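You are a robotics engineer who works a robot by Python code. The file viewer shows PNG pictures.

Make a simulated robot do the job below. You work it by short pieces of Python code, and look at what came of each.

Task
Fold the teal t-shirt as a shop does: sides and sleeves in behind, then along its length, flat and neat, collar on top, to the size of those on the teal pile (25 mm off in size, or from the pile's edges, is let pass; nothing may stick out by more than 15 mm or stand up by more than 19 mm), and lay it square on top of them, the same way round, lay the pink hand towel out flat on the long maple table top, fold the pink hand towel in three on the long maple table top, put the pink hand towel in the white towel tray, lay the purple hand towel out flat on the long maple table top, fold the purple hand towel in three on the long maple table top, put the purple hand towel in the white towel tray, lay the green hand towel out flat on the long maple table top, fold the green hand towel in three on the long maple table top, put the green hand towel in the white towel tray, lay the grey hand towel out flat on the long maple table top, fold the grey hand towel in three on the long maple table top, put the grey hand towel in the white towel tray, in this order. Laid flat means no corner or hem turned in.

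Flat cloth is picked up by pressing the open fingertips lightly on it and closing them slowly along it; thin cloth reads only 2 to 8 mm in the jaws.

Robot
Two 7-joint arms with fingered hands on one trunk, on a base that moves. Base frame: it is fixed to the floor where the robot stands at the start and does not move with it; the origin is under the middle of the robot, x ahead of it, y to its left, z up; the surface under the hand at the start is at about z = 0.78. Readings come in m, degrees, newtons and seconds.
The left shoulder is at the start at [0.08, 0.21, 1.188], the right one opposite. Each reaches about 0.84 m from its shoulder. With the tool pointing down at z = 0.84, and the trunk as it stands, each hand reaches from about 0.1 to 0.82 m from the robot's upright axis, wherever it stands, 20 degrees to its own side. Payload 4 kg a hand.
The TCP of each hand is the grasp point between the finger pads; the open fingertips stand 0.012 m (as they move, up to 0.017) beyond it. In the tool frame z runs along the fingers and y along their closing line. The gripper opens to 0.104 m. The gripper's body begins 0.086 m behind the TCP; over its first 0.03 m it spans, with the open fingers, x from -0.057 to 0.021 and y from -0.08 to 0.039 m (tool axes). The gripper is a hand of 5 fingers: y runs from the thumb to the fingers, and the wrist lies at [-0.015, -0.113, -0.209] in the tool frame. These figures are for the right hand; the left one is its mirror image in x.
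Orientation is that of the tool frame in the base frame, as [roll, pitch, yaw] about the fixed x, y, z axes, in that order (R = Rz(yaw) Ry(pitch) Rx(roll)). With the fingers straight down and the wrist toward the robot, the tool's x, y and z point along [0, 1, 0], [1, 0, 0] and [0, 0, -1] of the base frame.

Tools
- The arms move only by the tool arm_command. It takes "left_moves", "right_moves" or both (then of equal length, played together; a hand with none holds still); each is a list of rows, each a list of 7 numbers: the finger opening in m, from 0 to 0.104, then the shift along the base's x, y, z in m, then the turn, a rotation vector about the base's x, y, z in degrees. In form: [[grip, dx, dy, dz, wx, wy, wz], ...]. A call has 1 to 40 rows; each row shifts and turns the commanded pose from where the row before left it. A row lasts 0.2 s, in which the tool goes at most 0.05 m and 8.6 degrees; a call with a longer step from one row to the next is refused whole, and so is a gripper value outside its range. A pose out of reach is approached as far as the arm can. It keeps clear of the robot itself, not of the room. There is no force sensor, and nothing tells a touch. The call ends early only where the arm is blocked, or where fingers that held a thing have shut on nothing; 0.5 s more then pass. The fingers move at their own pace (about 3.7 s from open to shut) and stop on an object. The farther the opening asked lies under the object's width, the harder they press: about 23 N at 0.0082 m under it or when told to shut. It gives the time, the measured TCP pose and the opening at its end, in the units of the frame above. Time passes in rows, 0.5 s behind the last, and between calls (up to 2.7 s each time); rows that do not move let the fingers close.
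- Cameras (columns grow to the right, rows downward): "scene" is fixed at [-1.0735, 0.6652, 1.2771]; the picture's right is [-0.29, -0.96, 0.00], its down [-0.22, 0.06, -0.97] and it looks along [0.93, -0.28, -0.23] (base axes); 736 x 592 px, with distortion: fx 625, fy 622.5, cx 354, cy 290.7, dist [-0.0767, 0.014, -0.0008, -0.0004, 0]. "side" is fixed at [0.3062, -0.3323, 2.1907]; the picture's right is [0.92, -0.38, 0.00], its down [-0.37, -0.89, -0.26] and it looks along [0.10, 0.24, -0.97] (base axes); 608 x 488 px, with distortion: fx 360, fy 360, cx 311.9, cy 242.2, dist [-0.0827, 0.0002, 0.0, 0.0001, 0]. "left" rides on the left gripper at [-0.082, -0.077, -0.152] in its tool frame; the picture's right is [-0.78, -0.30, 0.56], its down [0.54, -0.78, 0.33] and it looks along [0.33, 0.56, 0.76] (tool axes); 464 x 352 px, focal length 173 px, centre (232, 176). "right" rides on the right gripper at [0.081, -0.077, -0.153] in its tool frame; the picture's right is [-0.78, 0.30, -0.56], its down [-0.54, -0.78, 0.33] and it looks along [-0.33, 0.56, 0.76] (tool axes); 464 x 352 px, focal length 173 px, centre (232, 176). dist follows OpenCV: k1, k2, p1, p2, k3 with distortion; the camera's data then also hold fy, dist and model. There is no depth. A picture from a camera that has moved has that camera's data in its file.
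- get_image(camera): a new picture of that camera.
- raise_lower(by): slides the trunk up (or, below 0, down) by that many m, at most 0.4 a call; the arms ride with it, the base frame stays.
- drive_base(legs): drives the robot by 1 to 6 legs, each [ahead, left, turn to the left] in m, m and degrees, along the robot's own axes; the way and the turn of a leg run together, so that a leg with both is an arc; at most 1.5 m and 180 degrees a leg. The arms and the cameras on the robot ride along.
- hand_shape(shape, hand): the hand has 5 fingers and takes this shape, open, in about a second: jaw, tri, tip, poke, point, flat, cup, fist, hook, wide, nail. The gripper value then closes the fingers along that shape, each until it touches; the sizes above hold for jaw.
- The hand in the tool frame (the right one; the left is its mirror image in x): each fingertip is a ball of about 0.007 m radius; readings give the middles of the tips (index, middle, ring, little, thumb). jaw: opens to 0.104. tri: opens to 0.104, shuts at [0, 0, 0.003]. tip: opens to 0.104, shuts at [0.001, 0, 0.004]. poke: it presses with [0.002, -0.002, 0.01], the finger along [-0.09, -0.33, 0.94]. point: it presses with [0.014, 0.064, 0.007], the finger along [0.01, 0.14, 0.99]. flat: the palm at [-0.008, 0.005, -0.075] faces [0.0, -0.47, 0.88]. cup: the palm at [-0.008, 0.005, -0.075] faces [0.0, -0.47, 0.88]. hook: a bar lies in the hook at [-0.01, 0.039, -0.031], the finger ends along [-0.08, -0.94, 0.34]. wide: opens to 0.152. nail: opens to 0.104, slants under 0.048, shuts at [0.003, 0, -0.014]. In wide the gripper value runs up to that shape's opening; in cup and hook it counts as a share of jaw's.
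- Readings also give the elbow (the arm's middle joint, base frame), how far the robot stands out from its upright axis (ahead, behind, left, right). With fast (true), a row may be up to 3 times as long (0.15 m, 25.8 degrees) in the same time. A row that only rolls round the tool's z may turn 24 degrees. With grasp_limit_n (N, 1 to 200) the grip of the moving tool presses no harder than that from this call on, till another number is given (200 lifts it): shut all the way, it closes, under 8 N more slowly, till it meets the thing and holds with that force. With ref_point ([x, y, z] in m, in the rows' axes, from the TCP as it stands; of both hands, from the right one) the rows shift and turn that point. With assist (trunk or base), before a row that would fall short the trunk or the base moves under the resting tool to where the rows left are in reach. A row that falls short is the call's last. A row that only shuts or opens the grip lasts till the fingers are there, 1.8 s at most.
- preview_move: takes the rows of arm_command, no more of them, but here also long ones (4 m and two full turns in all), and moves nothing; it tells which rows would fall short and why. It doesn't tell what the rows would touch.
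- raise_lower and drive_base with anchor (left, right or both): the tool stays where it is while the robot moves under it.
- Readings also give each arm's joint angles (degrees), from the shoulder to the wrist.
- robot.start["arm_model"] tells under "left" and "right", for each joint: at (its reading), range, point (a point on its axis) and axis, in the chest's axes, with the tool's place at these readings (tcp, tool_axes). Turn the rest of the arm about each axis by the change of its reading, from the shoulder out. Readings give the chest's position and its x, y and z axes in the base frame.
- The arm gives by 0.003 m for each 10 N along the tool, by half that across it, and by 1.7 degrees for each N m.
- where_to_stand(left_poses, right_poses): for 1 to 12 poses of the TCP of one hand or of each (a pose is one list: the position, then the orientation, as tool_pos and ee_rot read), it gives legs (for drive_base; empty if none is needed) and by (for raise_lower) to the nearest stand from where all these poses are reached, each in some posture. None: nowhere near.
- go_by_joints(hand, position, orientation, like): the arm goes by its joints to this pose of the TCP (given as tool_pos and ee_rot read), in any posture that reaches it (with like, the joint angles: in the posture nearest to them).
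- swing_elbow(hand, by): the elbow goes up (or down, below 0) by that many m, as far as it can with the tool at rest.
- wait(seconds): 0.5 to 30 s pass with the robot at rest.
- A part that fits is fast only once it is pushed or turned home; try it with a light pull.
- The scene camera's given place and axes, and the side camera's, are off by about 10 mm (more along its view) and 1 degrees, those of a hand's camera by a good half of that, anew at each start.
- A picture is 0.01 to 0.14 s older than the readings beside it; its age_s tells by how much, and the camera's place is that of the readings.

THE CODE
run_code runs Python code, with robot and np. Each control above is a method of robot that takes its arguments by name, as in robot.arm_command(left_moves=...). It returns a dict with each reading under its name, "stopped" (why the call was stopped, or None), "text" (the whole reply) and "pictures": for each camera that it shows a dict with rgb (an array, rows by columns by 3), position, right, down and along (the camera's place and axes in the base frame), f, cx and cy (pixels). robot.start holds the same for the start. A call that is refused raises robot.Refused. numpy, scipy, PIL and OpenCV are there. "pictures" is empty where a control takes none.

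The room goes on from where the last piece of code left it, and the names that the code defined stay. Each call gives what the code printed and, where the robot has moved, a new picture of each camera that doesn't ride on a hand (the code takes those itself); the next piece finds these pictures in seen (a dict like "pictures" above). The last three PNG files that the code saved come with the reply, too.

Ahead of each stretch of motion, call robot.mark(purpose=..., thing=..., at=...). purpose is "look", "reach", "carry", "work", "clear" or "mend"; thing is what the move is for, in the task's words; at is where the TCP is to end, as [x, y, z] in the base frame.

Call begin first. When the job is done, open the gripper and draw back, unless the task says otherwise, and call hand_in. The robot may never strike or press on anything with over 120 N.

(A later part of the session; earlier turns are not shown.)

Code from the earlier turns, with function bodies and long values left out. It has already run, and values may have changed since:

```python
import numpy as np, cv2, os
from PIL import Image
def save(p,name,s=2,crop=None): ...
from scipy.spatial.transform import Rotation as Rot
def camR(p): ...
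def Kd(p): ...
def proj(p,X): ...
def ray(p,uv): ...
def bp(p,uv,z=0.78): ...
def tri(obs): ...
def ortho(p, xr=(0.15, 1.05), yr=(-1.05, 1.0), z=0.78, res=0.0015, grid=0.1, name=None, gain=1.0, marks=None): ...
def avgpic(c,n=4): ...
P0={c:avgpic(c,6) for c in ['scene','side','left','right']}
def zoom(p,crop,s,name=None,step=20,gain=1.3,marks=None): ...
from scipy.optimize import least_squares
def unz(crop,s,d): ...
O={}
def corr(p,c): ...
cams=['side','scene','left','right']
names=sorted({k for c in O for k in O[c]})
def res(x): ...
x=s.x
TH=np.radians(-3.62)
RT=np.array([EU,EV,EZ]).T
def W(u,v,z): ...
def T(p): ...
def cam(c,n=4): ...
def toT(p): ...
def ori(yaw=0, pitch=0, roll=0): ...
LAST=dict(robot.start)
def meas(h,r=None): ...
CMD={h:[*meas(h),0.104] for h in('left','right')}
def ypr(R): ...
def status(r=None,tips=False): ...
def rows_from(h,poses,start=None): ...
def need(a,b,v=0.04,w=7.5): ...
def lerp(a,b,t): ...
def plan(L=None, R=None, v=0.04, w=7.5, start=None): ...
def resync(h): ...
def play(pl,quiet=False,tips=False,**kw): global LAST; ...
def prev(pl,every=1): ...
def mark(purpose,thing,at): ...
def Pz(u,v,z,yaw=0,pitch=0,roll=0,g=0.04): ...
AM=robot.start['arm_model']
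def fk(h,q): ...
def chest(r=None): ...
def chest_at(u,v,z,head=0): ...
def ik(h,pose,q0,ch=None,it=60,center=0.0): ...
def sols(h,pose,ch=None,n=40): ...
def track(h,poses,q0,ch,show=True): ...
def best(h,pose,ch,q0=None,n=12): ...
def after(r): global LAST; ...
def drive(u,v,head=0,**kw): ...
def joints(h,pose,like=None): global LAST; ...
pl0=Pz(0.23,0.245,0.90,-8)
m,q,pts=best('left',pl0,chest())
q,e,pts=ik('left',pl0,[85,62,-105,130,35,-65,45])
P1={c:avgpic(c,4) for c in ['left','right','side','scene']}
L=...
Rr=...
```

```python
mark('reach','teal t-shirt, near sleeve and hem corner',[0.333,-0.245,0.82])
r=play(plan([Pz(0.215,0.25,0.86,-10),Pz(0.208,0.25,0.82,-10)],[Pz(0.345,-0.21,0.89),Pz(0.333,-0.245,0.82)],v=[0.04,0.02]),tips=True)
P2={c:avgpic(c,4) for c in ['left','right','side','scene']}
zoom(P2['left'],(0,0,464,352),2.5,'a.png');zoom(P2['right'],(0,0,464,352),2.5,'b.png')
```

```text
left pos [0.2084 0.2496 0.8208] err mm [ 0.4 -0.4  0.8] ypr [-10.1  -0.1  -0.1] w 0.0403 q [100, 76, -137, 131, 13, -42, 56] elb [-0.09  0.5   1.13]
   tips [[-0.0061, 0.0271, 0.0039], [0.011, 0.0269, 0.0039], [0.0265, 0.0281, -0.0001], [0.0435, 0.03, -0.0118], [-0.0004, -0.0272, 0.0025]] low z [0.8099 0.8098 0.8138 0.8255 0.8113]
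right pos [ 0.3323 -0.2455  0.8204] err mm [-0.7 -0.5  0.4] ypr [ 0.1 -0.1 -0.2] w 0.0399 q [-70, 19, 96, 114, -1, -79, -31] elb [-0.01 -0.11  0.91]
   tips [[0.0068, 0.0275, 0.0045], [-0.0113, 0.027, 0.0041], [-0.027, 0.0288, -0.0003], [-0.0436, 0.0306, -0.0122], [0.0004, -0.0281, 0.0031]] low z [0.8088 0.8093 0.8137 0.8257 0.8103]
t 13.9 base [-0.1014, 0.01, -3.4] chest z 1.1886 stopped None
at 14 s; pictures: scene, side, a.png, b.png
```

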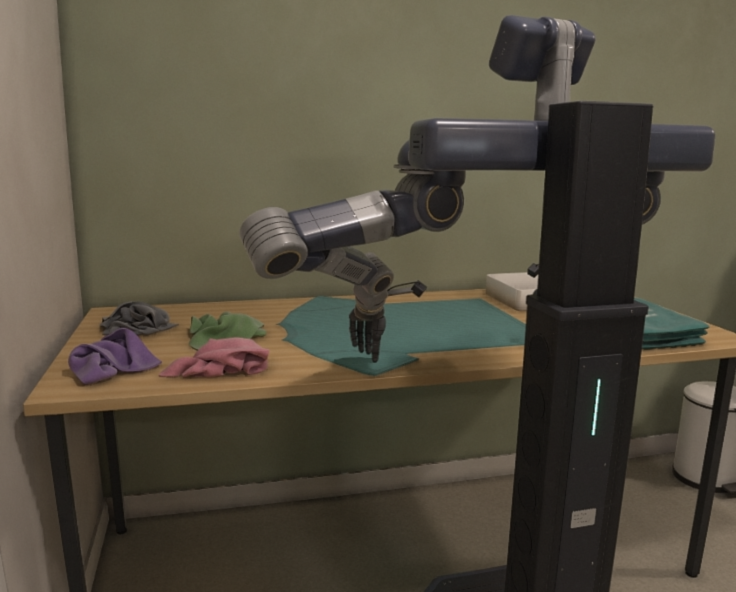

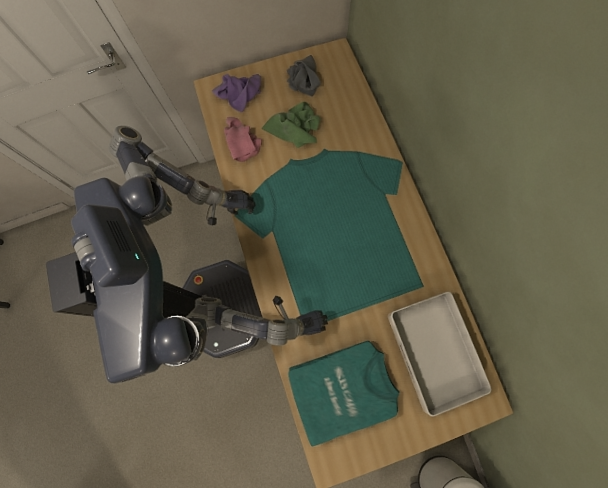

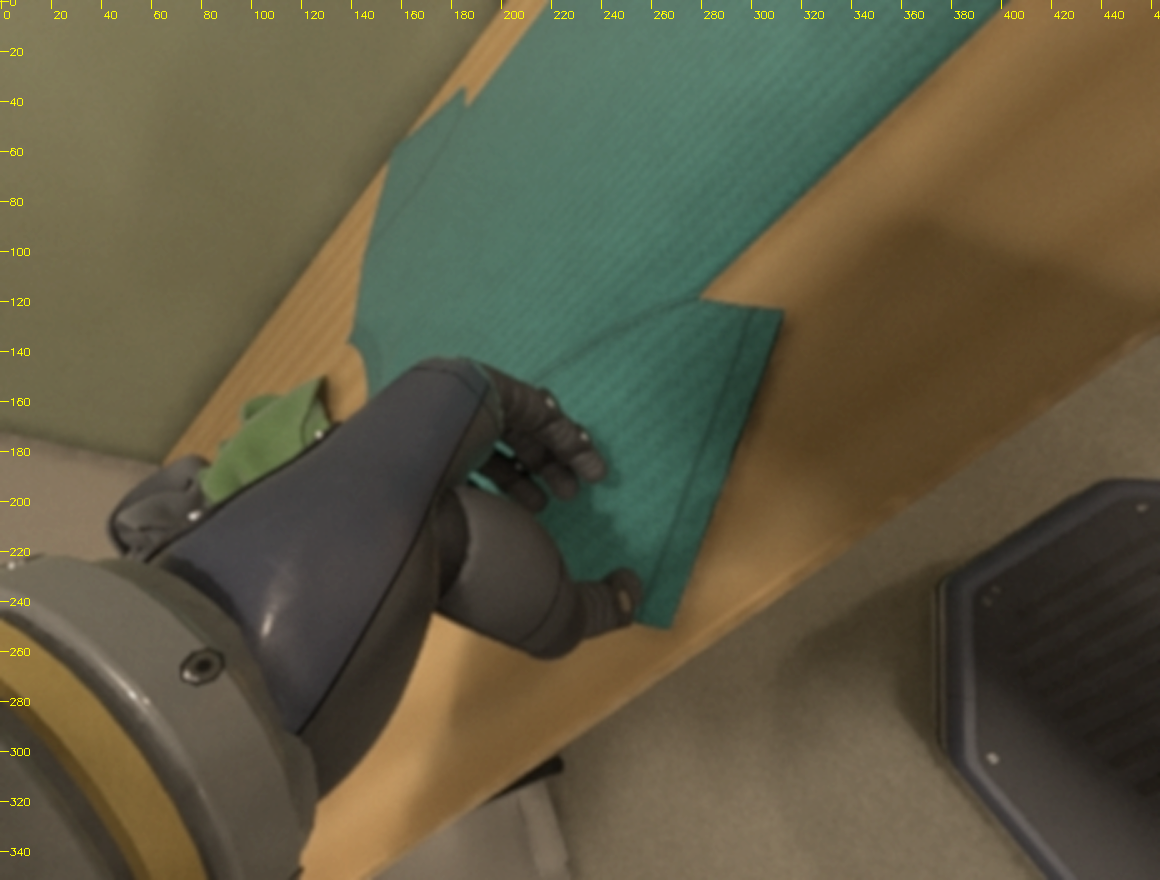

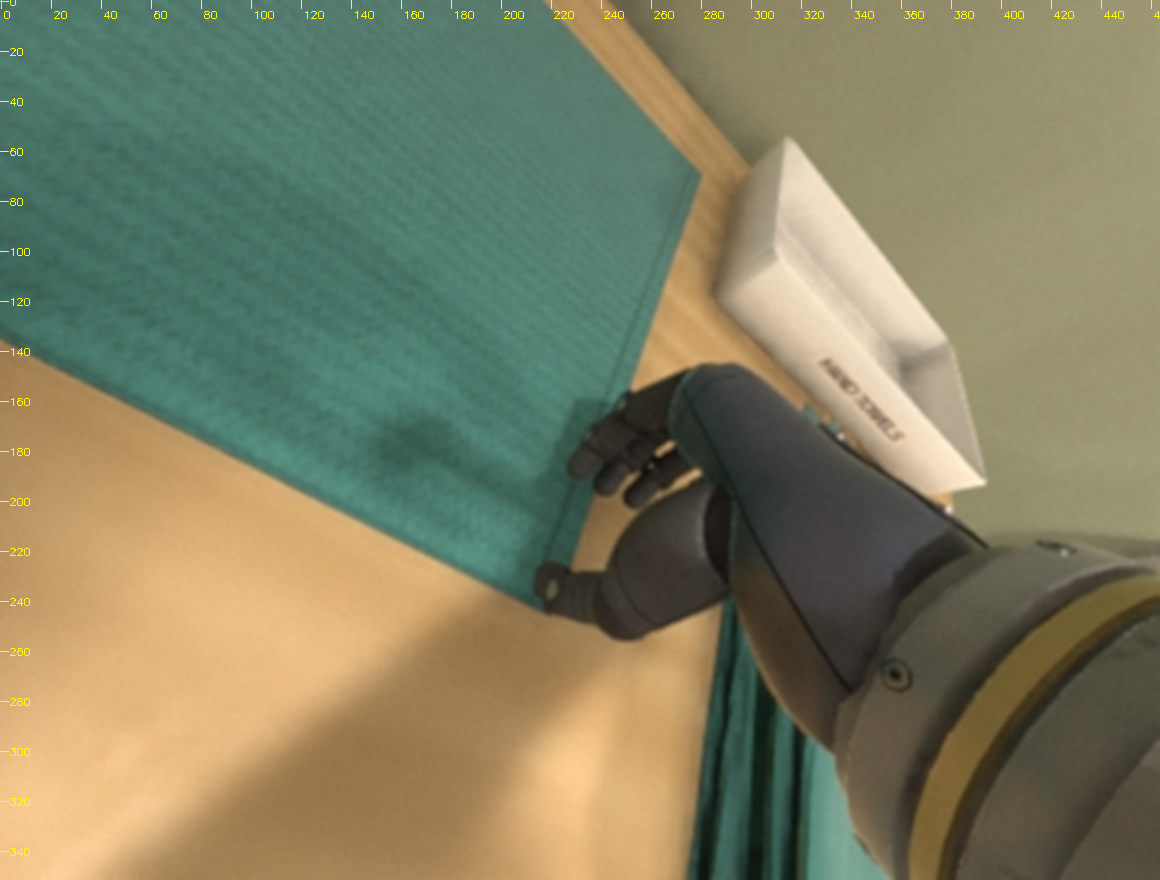

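```python
VIEWS=[(c,P0[c],O[c]) for c in cams]
VIEWS+=[('left',P1['left'],unz((0,0),2.5,dict(sN1=(739,674),sN2=(837,411),aN=(760,386),aF=(523,155),sF2=(521,134),sF1=(447,186)))),
('right',P1['right'],unz((0,0),2.5,dict(cF=(179,212),cN=(20,311),shF=(328,196),sF1=(468,194),sF2=(518,288),aF=(496,298),aN=(235,673),sN2=(219,750),hN=(623,804)))),
('left',P2['left'],unz((0,0),2.5,dict(sN1=(671,629),sN2=(784,310),aN=(701,298),cF=(346,342),sF2=(465,86),aF=(467,106)))),
('right',P2['right'],unz((0,0),2.5,dict(hF=(702,174))))]
def tipsW(h,r=None):
    r=r or LAST
    return np.array(r[h+'_fingertips'])@Rot.from_euler('xyz',r[h+'_ee_rot'],degrees=True).as_matrix().T+r[h+'_tool_pos']
KN=[]
for h,d in(('left',{0:(592,467),1:(565,486),4:(622,585)}),('right',{0:(582,463),1:(608,482),4:(552,580)})):
    for i,uv in unz((0,0),2.5,d).items(): KN.append((h,P2[h],tipsW(h)[i],uv,1.2))
def res(x):
    r=[]; zt=x[24]; pts=dict(zip(names,x[25:].reshape(-1,2))); cc={c:x[6*i:6*i+6] for i,c in enumerate(cams)}
    for i,c in enumerate(cams):
        k=1 if i<2 else 0.55
        r+=list(cc[c][:3]/(k*np.array([.007,.007,.012])))+list(cc[c][3:]/(k*np.radians(0.7)))
    for c,p,o in VIEWS:
        q=corr(p,cc[c])
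        for n,uv in o.items(): r+=list((proj(q,[*pts[n],zt+(0 if n[0]=='t' else 0.003)])[0]-uv)/0.6)
    for c,p,X,uv,sd in KN: r+=list((proj(corr(p,cc[c]),X)[0]-uv)/sd)
    r.append((zt-0.78)/0.005)
    return np.array(r)
s=least_squares(res,x,loss='soft_l1'); x=s.x
cov=np.linalg.inv(s.jac.T@s.jac); print(s.cost,'z',x[24],'sd z',np.sqrt(cov[24,24]))
CC={c:x[6*i:6*i+6] for i,c in enumerate(cams)}
for c in cams: print(c,np.round(CC[c][:3]*1000,1),np.round(np.degrees(CC[c][3:]),2))
PT=dict(zip(names,x[25:].reshape(-1,2)))
for n in names: print(n,np.round(T(PT[n])[:2],4))
for c,p,X,uv,sd in KN: print(c,np.round(proj(corr(p,CC[c]),X)[0]-uv,1))
```

```text
20.586416524162424 z 0.7748113992624049 sd z 0.0020126632147139524
side [-0.6  3.7 -7.7] [ 0.21  0.3  -0.09]
scene [-1.6 -6.1 11.7] [0.21 0.28 0.24]
left [-5.8 -0.6  4.9] [0.16 0.3  0.24]
right [ 2.8 -0.8 -5.1] [ 0.42 -0.14  0.13]
aF [0.8015 0.1443]
aN [0.2992 0.1453]
cF [0.6277 0.4326]
cN [0.4725 0.4321]
hF [ 0.8005 -0.2719]
hN [ 0.3008 -0.2713]
sF1 [0.9337 0.2595]
sF2 [0.8494 0.1263]
sN1 [0.1675 0.26  ]
sN2 [0.2541 0.1258]
shF [0.7639 0.3699]
shN [0.3378 0.3726]
tFL [0.9424 0.9921]
tFR [ 0.9425 -0.8332]
tNL [0.1599 0.9899]
left [ 0.2 -0.6]
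left [-0.4 -0.6]
left [-0.2  0.6]
right [-0.9 -0.1]
right [0.2 0.2]
right [ 0.4 -0.2]
at 14 s; pictures: none, as the robot has not moved
```

```python
mark('reach','teal t-shirt, near sleeve and hem corner',[0.335,-0.247,0.786])
r=play(plan([Pz(0.209,0.251,0.795,-10,1.5),Pz(0.209,0.251,0.786,-10,1.5)],[Pz(0.335,-0.247,0.795,0,1.5),Pz(0.335,-0.247,0.786,0,1.5)],v=[0.013,0.0045]),tips=True)
def hz(name='a.png',crop=(120,90,350,300),s=3,n=3,gain=1.4):
    global HL,HR
    HL=cam('left',n);HR=cam('right',n)
    c2=(464-crop[2],crop[1],464-crop[0],crop[3])
    Image.fromarray(np.hstack([zoom(HL,crop,s,gain=gain),zoom(HR,c2,s,gain=gain)])).save(name)
hz()
```

```text
left pos [0.2083 0.2501 0.7924] err mm [-0.7 -0.9  6.4] ypr [-10.2   1.5  -0.2] w 0.0416 q [98, 74, -143, 126, 2, -38, 64] elb [-0.08  0.5   1.12]
   tips [[-0.0061, 0.0271, 0.0039], [0.011, 0.0269, 0.0039], [0.0265, 0.0281, -0.0001], [0.0435, 0.03, -0.0118], [0.0019, -0.0268, 0.0023]] low z [0.7822 0.7822 0.7861 0.7978 0.7824]
right pos [ 0.3324 -0.247   0.7929] err mm [-2.6 -0.   6.9] ypr [ 0.   1.5 -0.2] w 0.0416 q [-79, 20, 106, 111, 2, -72, -34] elb [-0.02 -0.1   0.91]
   tips [[0.0068, 0.0275, 0.0045], [-0.0113, 0.027, 0.0041], [-0.027, 0.0288, -0.0003], [-0.0436, 0.0306, -0.0122], [-0.0003, -0.0274, 0.0019]] low z [0.7821 0.7825 0.787  0.799  0.7833]
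t 15.2 base [-0.1014, 0.01, -3.4] chest z 1.1883 stopped None
at 15 s; pictures: scene, side, a.png
```

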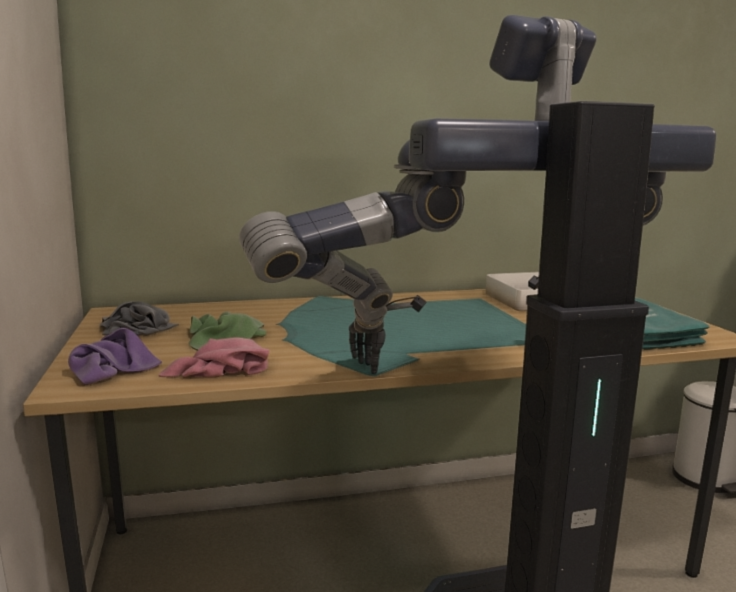

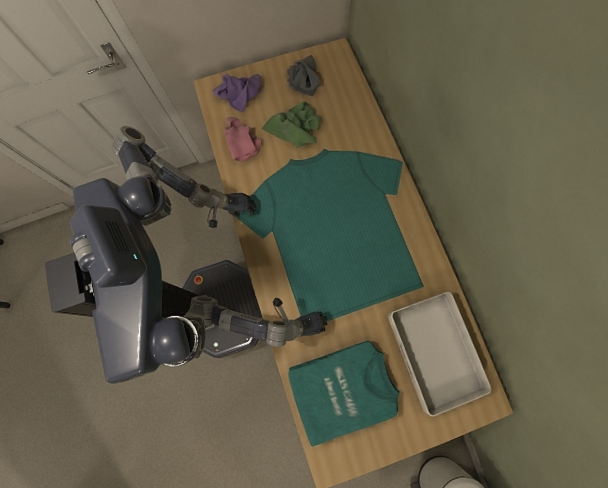

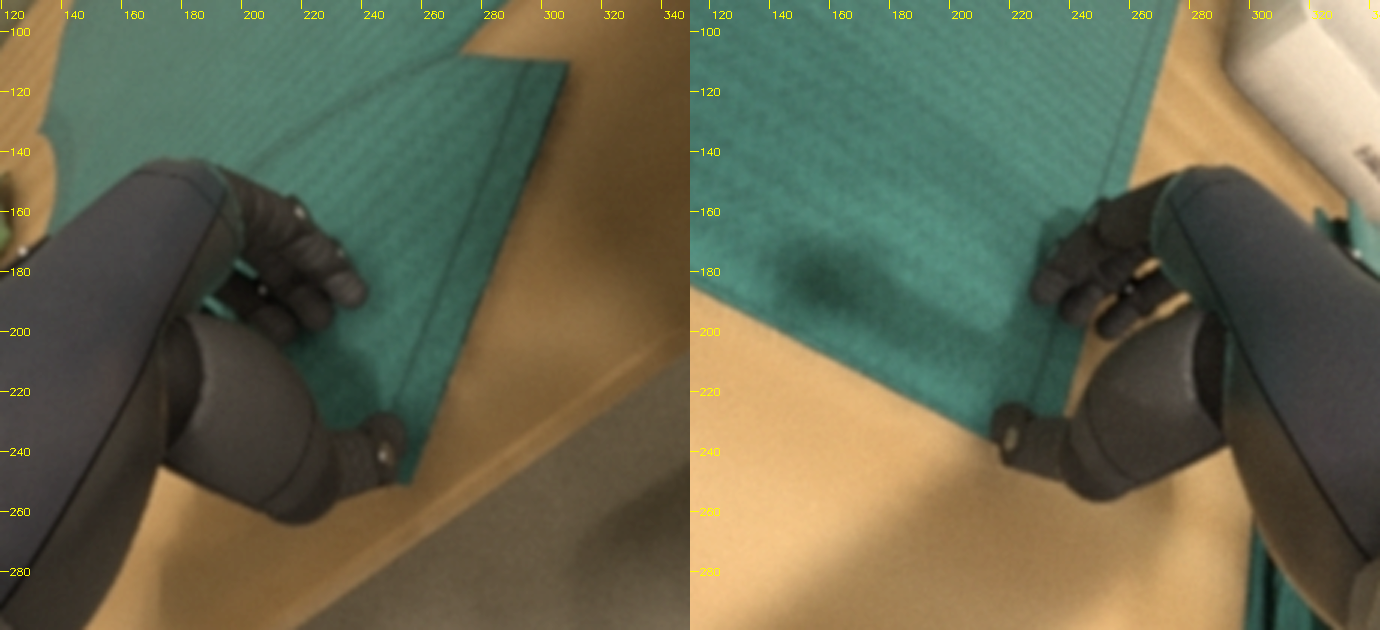

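```python
def pinch_rows(p0,n=8,shift=0.018,z=None,hold=2):
    p,R,g=p0; p=np.array(p,float)
    if z is not None: p[2]=z
    d=R[:,1].copy(); d[2]=0; d/=np.linalg.norm(d)
    out=[(p+d*shift*(i+1)/n,R,g*(1-(i+1)/n)) for i in range(n)]
    return out+[out[-1]]*hold
mark('work','teal t-shirt, pinch the near side',[0.353,-0.247,0.7905])
pl={}
for h in('left','right'):
    p=CMD[h][0].copy();p[2]=0.7905
    pl[h]=[(p,CMD[h][1],0.04)]+pinch_rows((p,CMD[h][1],0.04))
r=play(pl,tips=True)
hz()
```

```text
left pos [0.2269 0.2475 0.7929] err mm [ 0.2 -0.4  2.4] ypr [-10.1   1.6  -0.4] w 0.0056 q [94, 73, -139, 125, 6, -39, 64] elb [-0.06  0.5   1.12]
   tips [[-0.0045, 0.012, 0.0036], [0.0109, 0.0089, 0.0044], [0.0271, 0.0048, 0.0002], [0.0428, 0.0074, -0.0129], [-0.0011, 0.0, -0.0007]] low z [0.7827 0.7817 0.7856 0.7987 0.7866]
right pos [ 0.3506 -0.2471  0.7929] err mm [-2.4 -0.1  2.4] ypr [ 0.   1.7 -0.1] w 0.0095 q [-71, 18, 97, 108, 1, -71, -32] elb [-0.01 -0.11  0.9 ]
   tips [[0.0056, 0.0123, 0.0037], [-0.011, 0.0121, 0.0036], [-0.0273, 0.0068, -0.0001], [-0.0436, 0.0088, -0.0117], [0.0029, -0.0019, -0.0014]] low z [0.7826 0.7827 0.7862 0.7979 0.7872]
t 17.9 base [-0.1014, 0.01, -3.4] chest z 1.1878 stopped None
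at 18 s; pictures: scene, side, a.png
```

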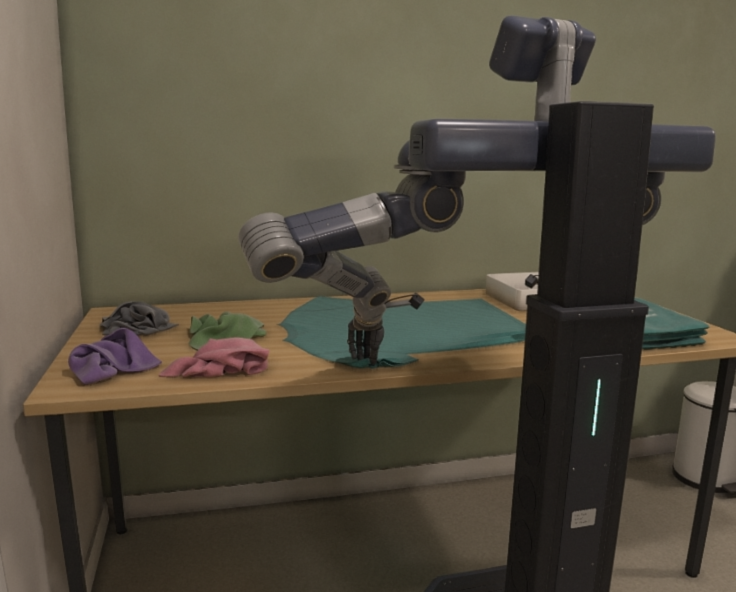

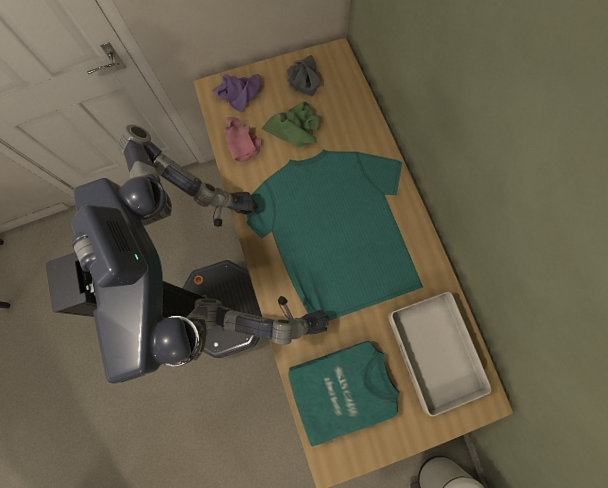

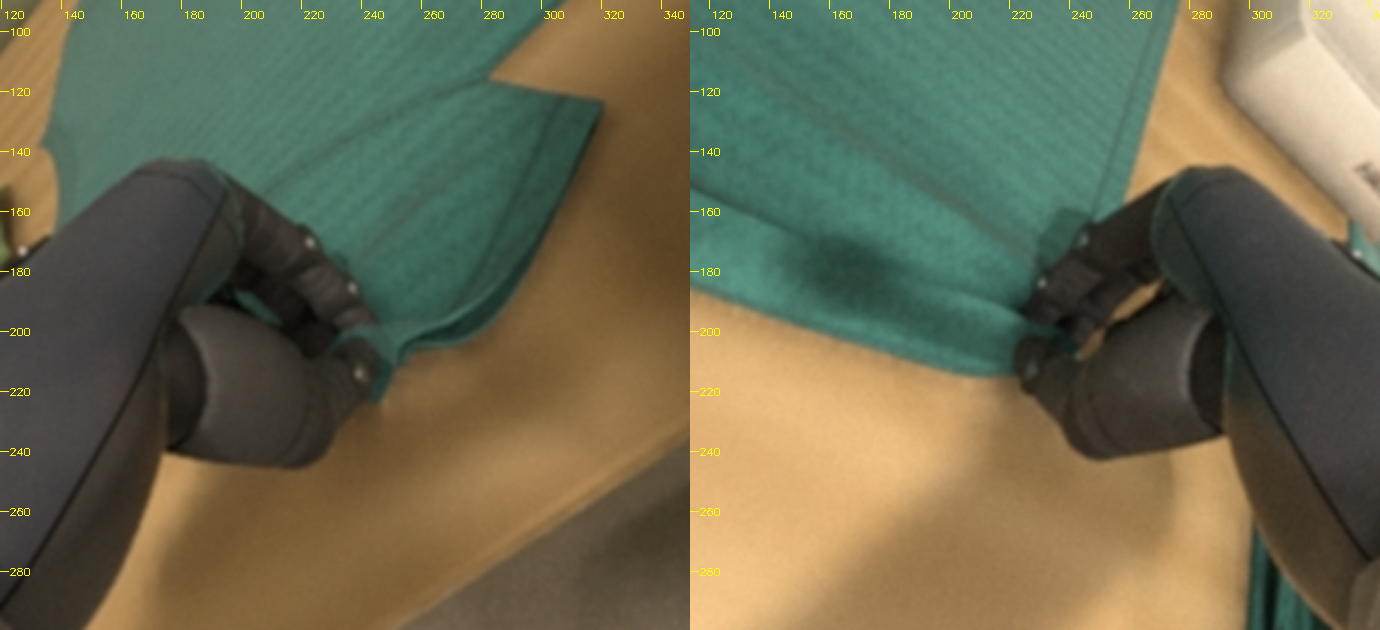

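```python
def arc(p0,p1,ztop,n,pw=1.7):
    out=[]
    for i in range(1,n+1):
        t=i/n; th=np.pi*t; c=-np.cos(th); s=np.sin(th)
        k=(abs(c)**pw+s**pw)**(-1/pw); a=(c*k+1)/2
        p,R,g=lerp(p0,p1,t); p=np.asarray(p0[0])*(1-a)+np.asarray(p1[0])*a
        p[2]+=(ztop-(p0[0][2]+p1[0][2])/2)*s*k
        out.append((p,R,g))
    return out
AL=arc(tuple(CMD['left']),Pz(0.586,0.248,0.803,10,-12,g=0),0.945,20)
AR=arc(tuple(CMD['right']),Pz(0.462,-0.247,0.803,0,-25,g=0),0.836,20)
mark('work','teal t-shirt, fold the near side in',AR[-1][0])
r=play({'left':AL[:12],'right':AR[:12]})
hz(crop=(60,20,420,330),s=2)
S=cam('scene');D=cam('side')
zoom(S,(250,200,560,400),4,'b.png',gain=1.5)
```

```text
left pos [0.4596 0.2484 0.936 ] err mm [-0.5  0.5  0.7] ypr [ 2.2 -6.6 -0.5] w 0.0049 q [51, 96, -102, 90, 73, -55, 50] elb [0.15 0.46 1.23]
right pos [ 0.4218 -0.2477  0.8356] err mm [-2.  -0.7  0.8] ypr [ -0.  -14.2  -0.1] w 0.0032 q [-32, 44, 63, 87, -27, -88, -34] elb [ 0.14 -0.09  0.97]
t 21.0 base [-0.1014, 0.01, -3.4] chest z 1.1878 stopped None
at 22 s; pictures: scene, side, a.png, b.png
```

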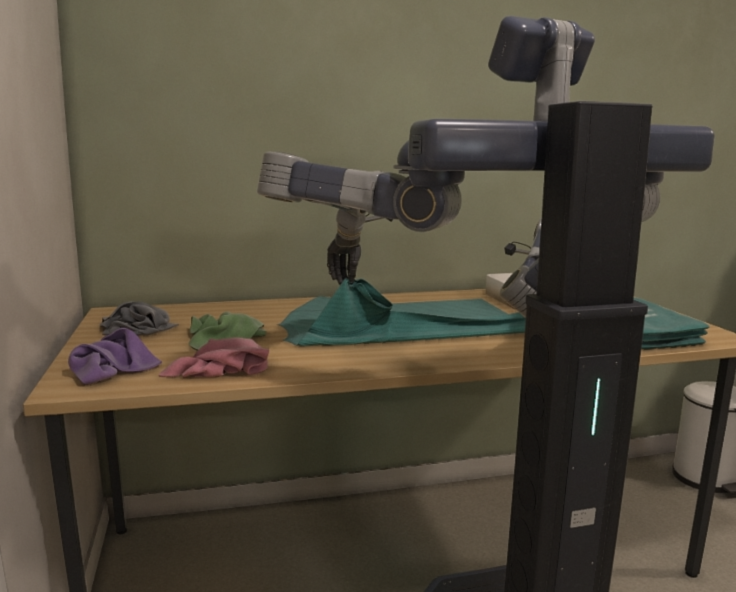

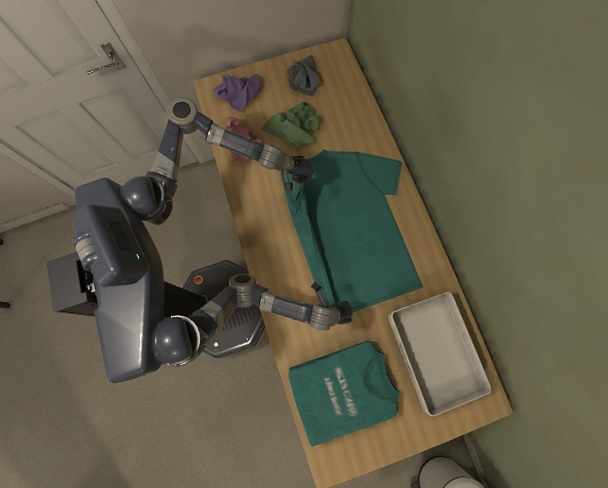

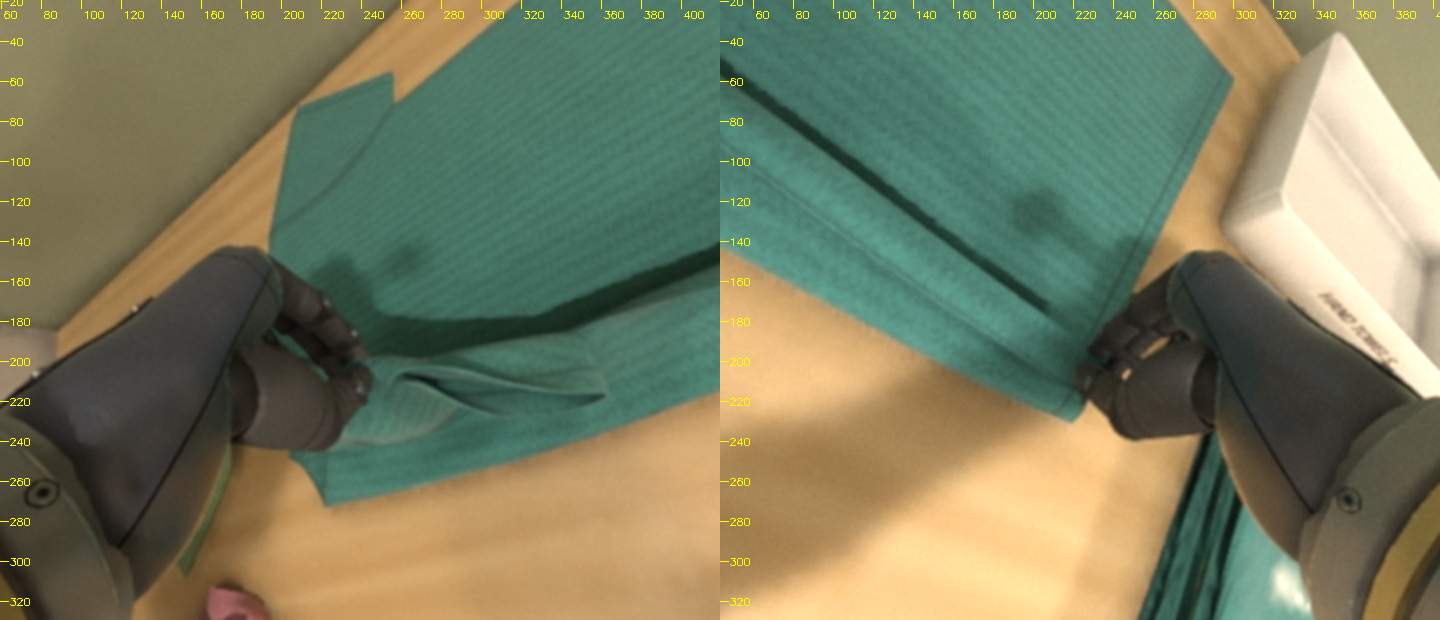

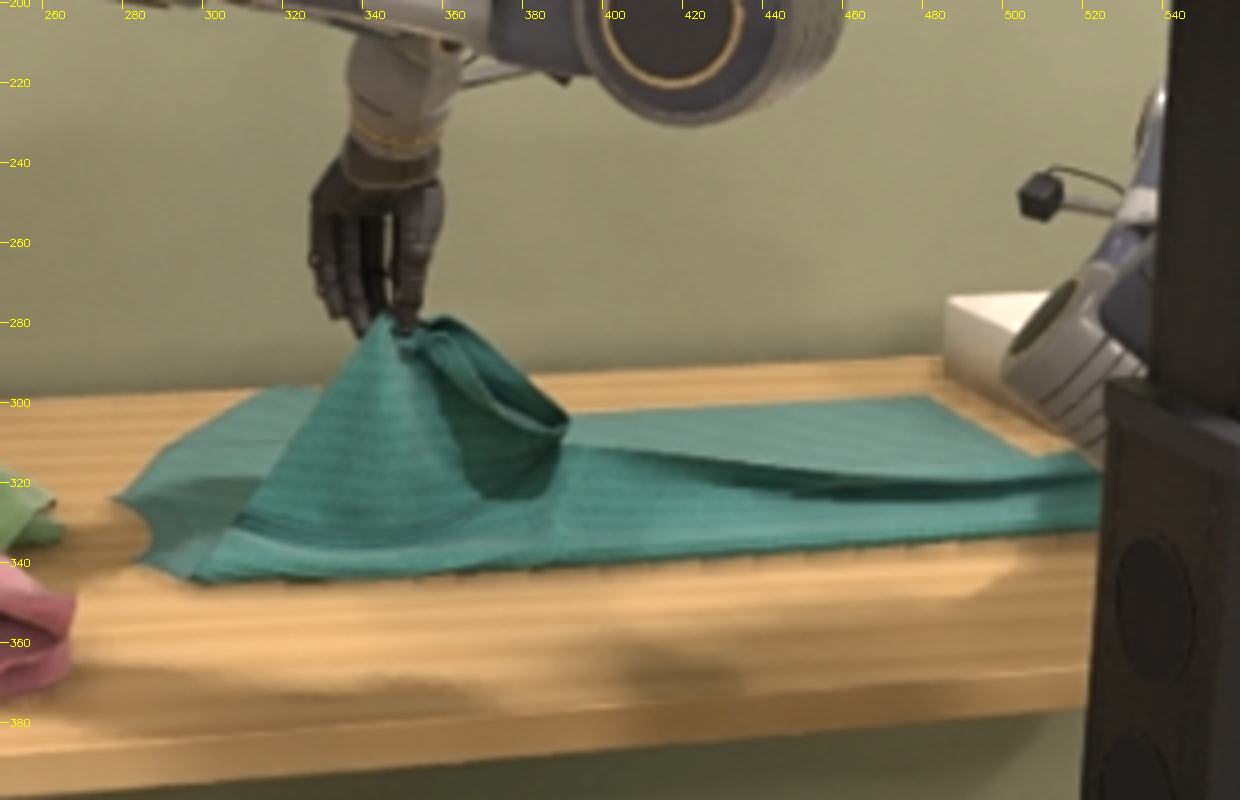

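```python
r=play({'left':AL[12:],'right':AR[12:]})
hz(crop=(60,20,420,330),s=2)
def top(name='b.png',xr=(0.12,1.0),yr=(-0.45,0.55),z=0.783,res=0.001,grid=0.05,marks=None):
    global D
    D=cam('side',4); return ortho(toT(D),xr,yr,z=z,res=res,grid=grid,name=name,gain=1.4,marks=marks)
top();
```

```text
left pos [0.586  0.2486 0.8038] err mm [-0.   0.6  0.8] ypr [  9.8 -12.3  -0.2] w 0.0049 q [22, 77, -101, 35, 79, -50, 30] elb [0.24 0.34 1.12]
right pos [ 0.4597 -0.2476  0.8036] err mm [-2.3 -0.6  0.6] ypr [ -0.  -24.7  -0.3] w 0.0032 q [-21, 52, 57, 64, -36, -85, -28] elb [ 0.19 -0.11  1.  ]
t 24.6 base [-0.1014, 0.01, -3.4] chest z 1.1873 stopped None
at 25 s; pictures: scene, side, a.png, b.png
```

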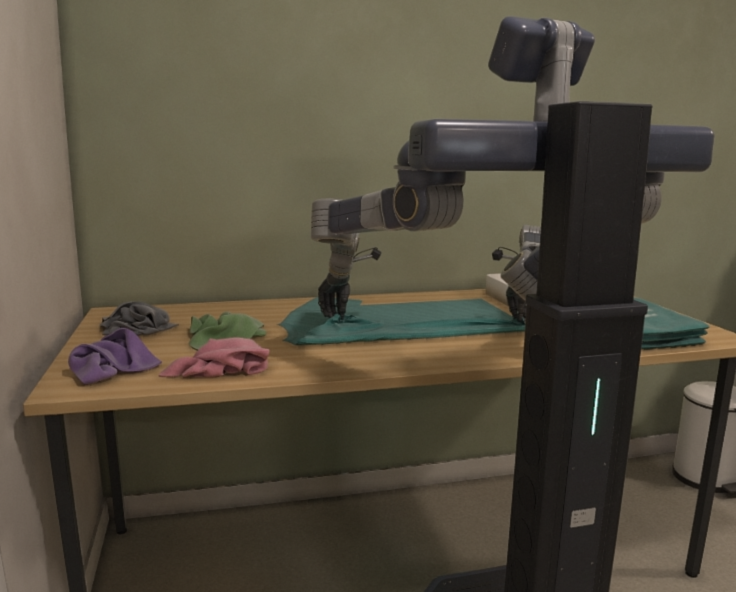

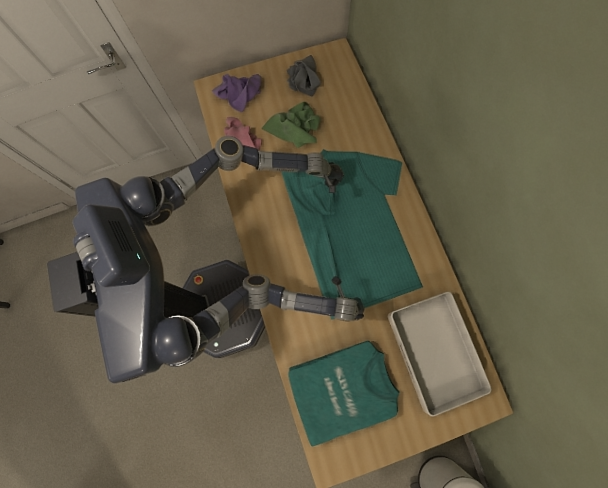

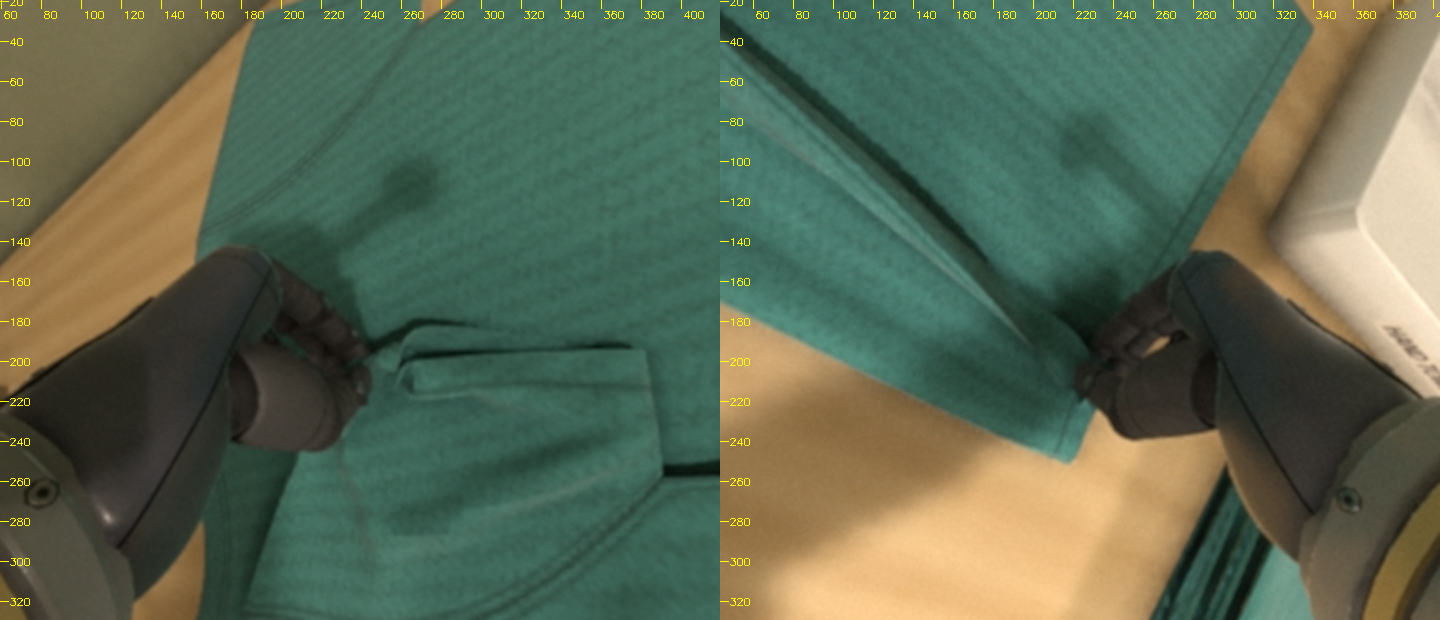

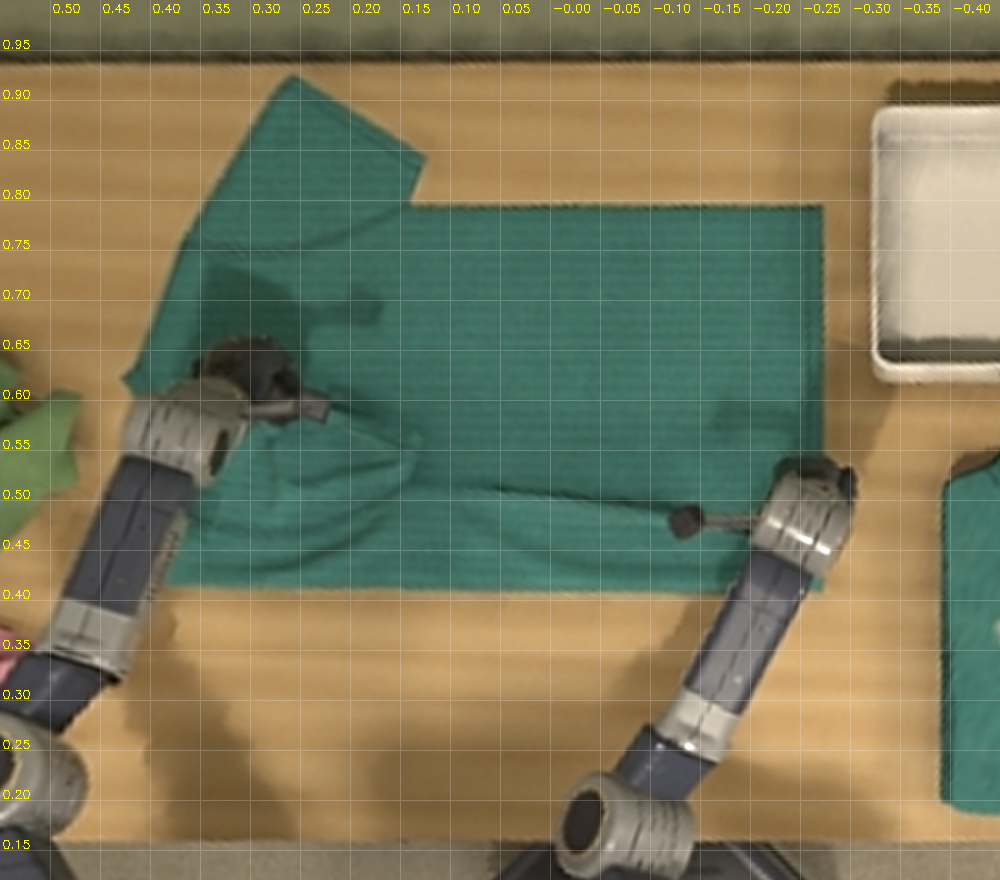

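```python
mark('clear','teal t-shirt, near side',[0.53,-0.247,0.86])
L=[Pz(0.592,0.248,0.805,10,-10,g=0.012),Pz(0.600,0.25,0.806,10,-7,g=0.024),Pz(0.625,0.254,0.806,8,-3,g=0.034),Pz(0.655,0.256,0.809,6,0,g=0.04),Pz(0.65,0.255,0.87,6,3,g=0.04)]
Rr=[Pz(0.468,-0.247,0.805,0,-20,g=0.012),Pz(0.476,-0.247,0.806,0,-13,g=0.024),Pz(0.50,-0.247,0.806,0,-6,g=0.034),Pz(0.53,-0.247,0.809,0,0,g=0.04),Pz(0.53,-0.247,0.87,0,0,g=0.04)]
r=play(plan(L,Rr,v=[0.004,0.004,0.012,0.012,0.03]))
hz(crop=(60,20,420,330),s=2);top();
```

```text
left pos [0.651  0.2556 0.8699] err mm [ 1.   0.6 -0.1] ypr [ 6.1  2.9 -0.2] w 0.0395 q [22, 82, -102, 36, 76, -39, 31] elb [0.24 0.34 1.15]
right pos [ 0.5288 -0.2474  0.87  ] err mm [-1.2 -0.4  0. ] ypr [ 0.  -0.1 -0.2] w 0.0388 q [-25, 52, 58, 75, -23, -73, -33] elb [ 0.18 -0.1   0.99]
t 27.8 base [-0.1014, 0.01, -3.4] chest z 1.1879 stopped None
at 28 s; pictures: scene, side, a.png, b.png
```

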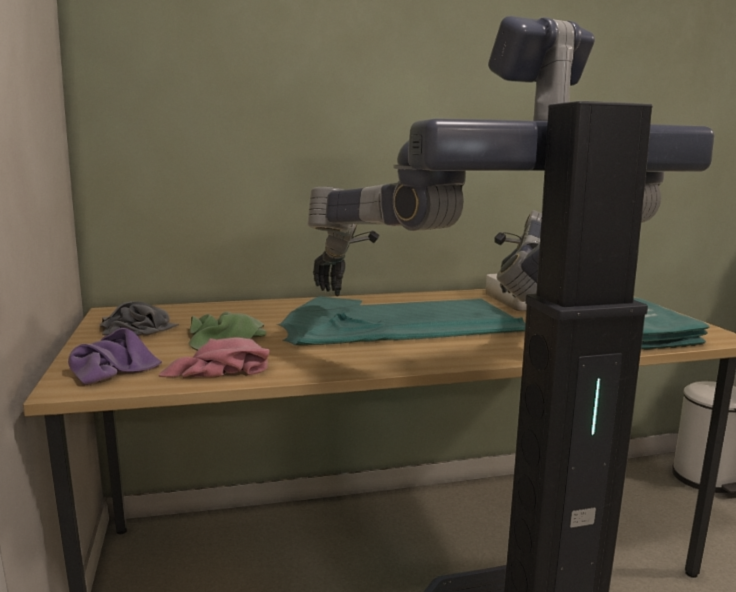

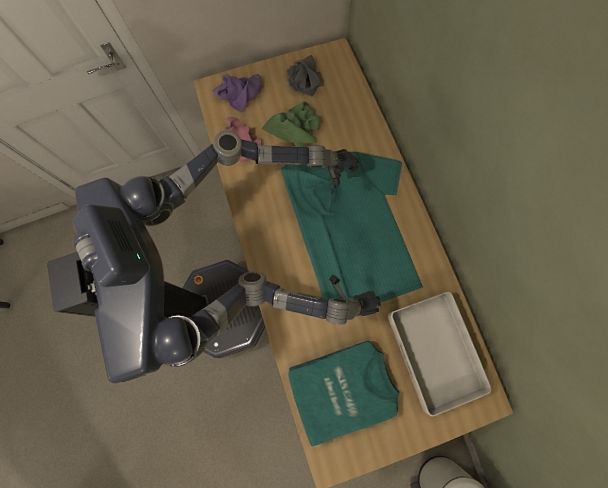

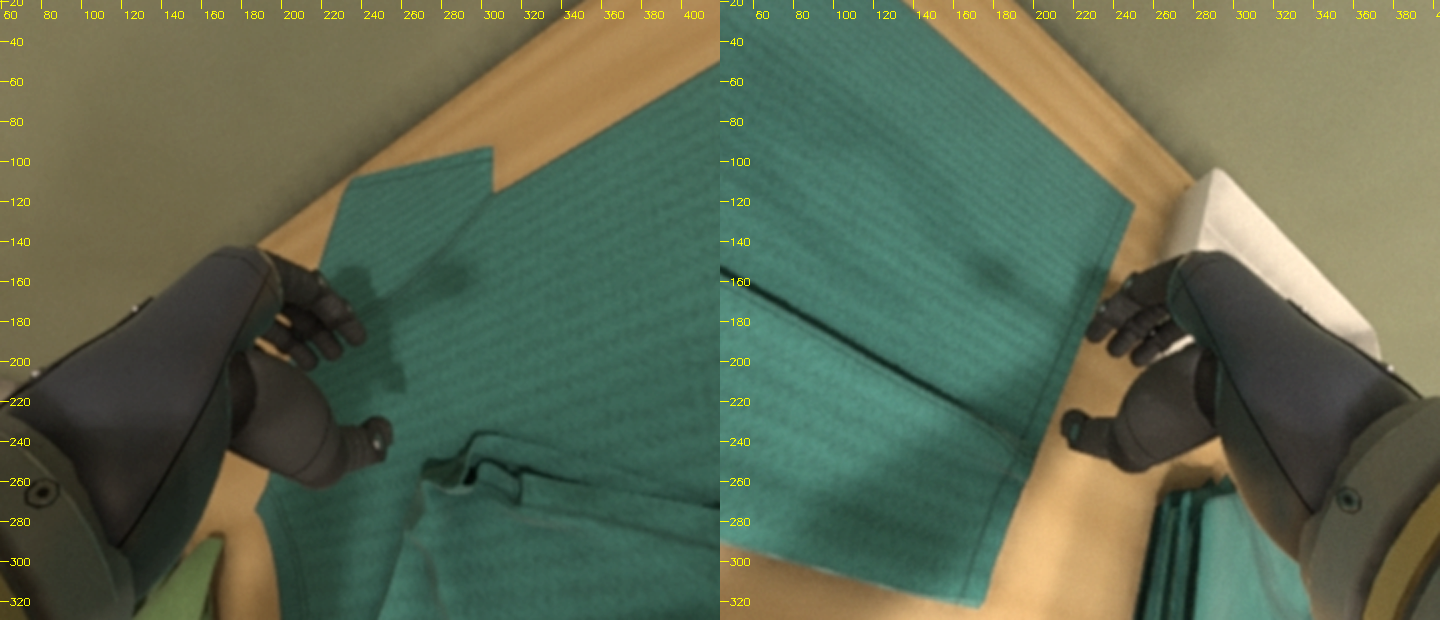

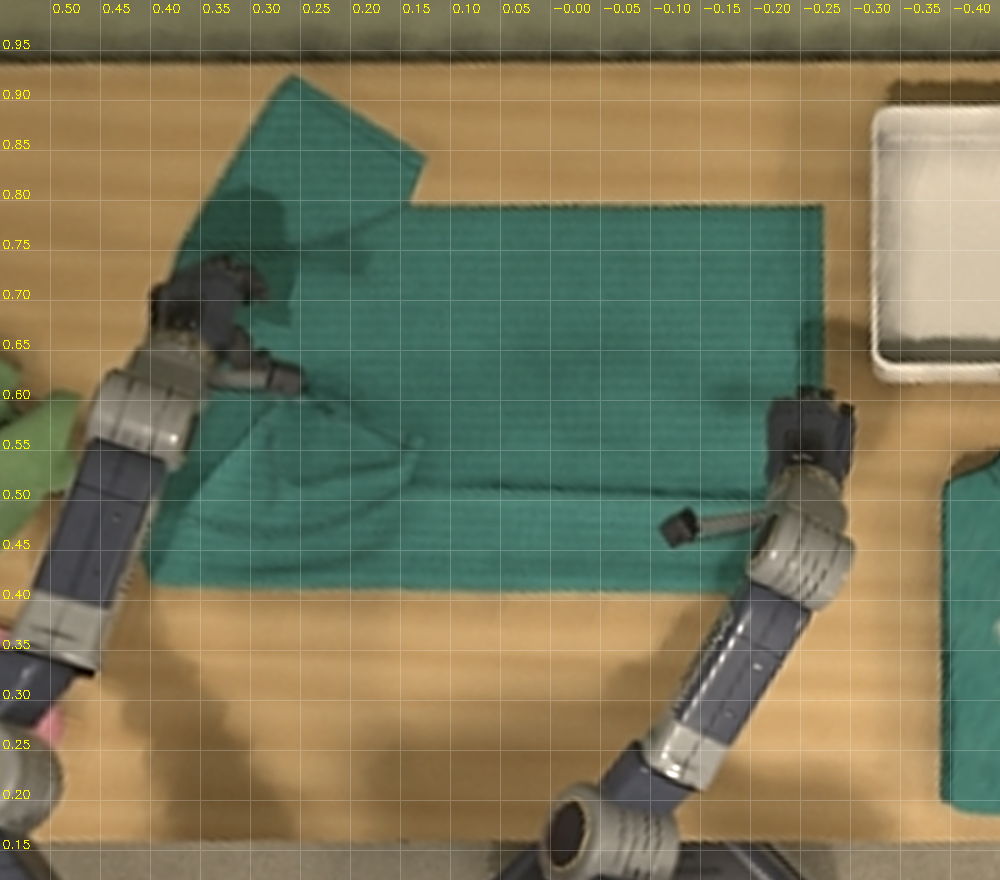

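```python
HL=cam('left',8);S=cam('scene',8)
zoom(HL,(220,200,464,352),5,'a.png',gain=1.9)
zoom(S,(270,285,450,355),7,'b.png',gain=1.8)
ortho(toT(HL),(0.45,0.75),(0.1,0.45),z=0.79,res=0.0004,grid=0.05,name='c.png',gain=1.9);
```

```text
at 28 s; pictures: a.png, b.png, c.png
```

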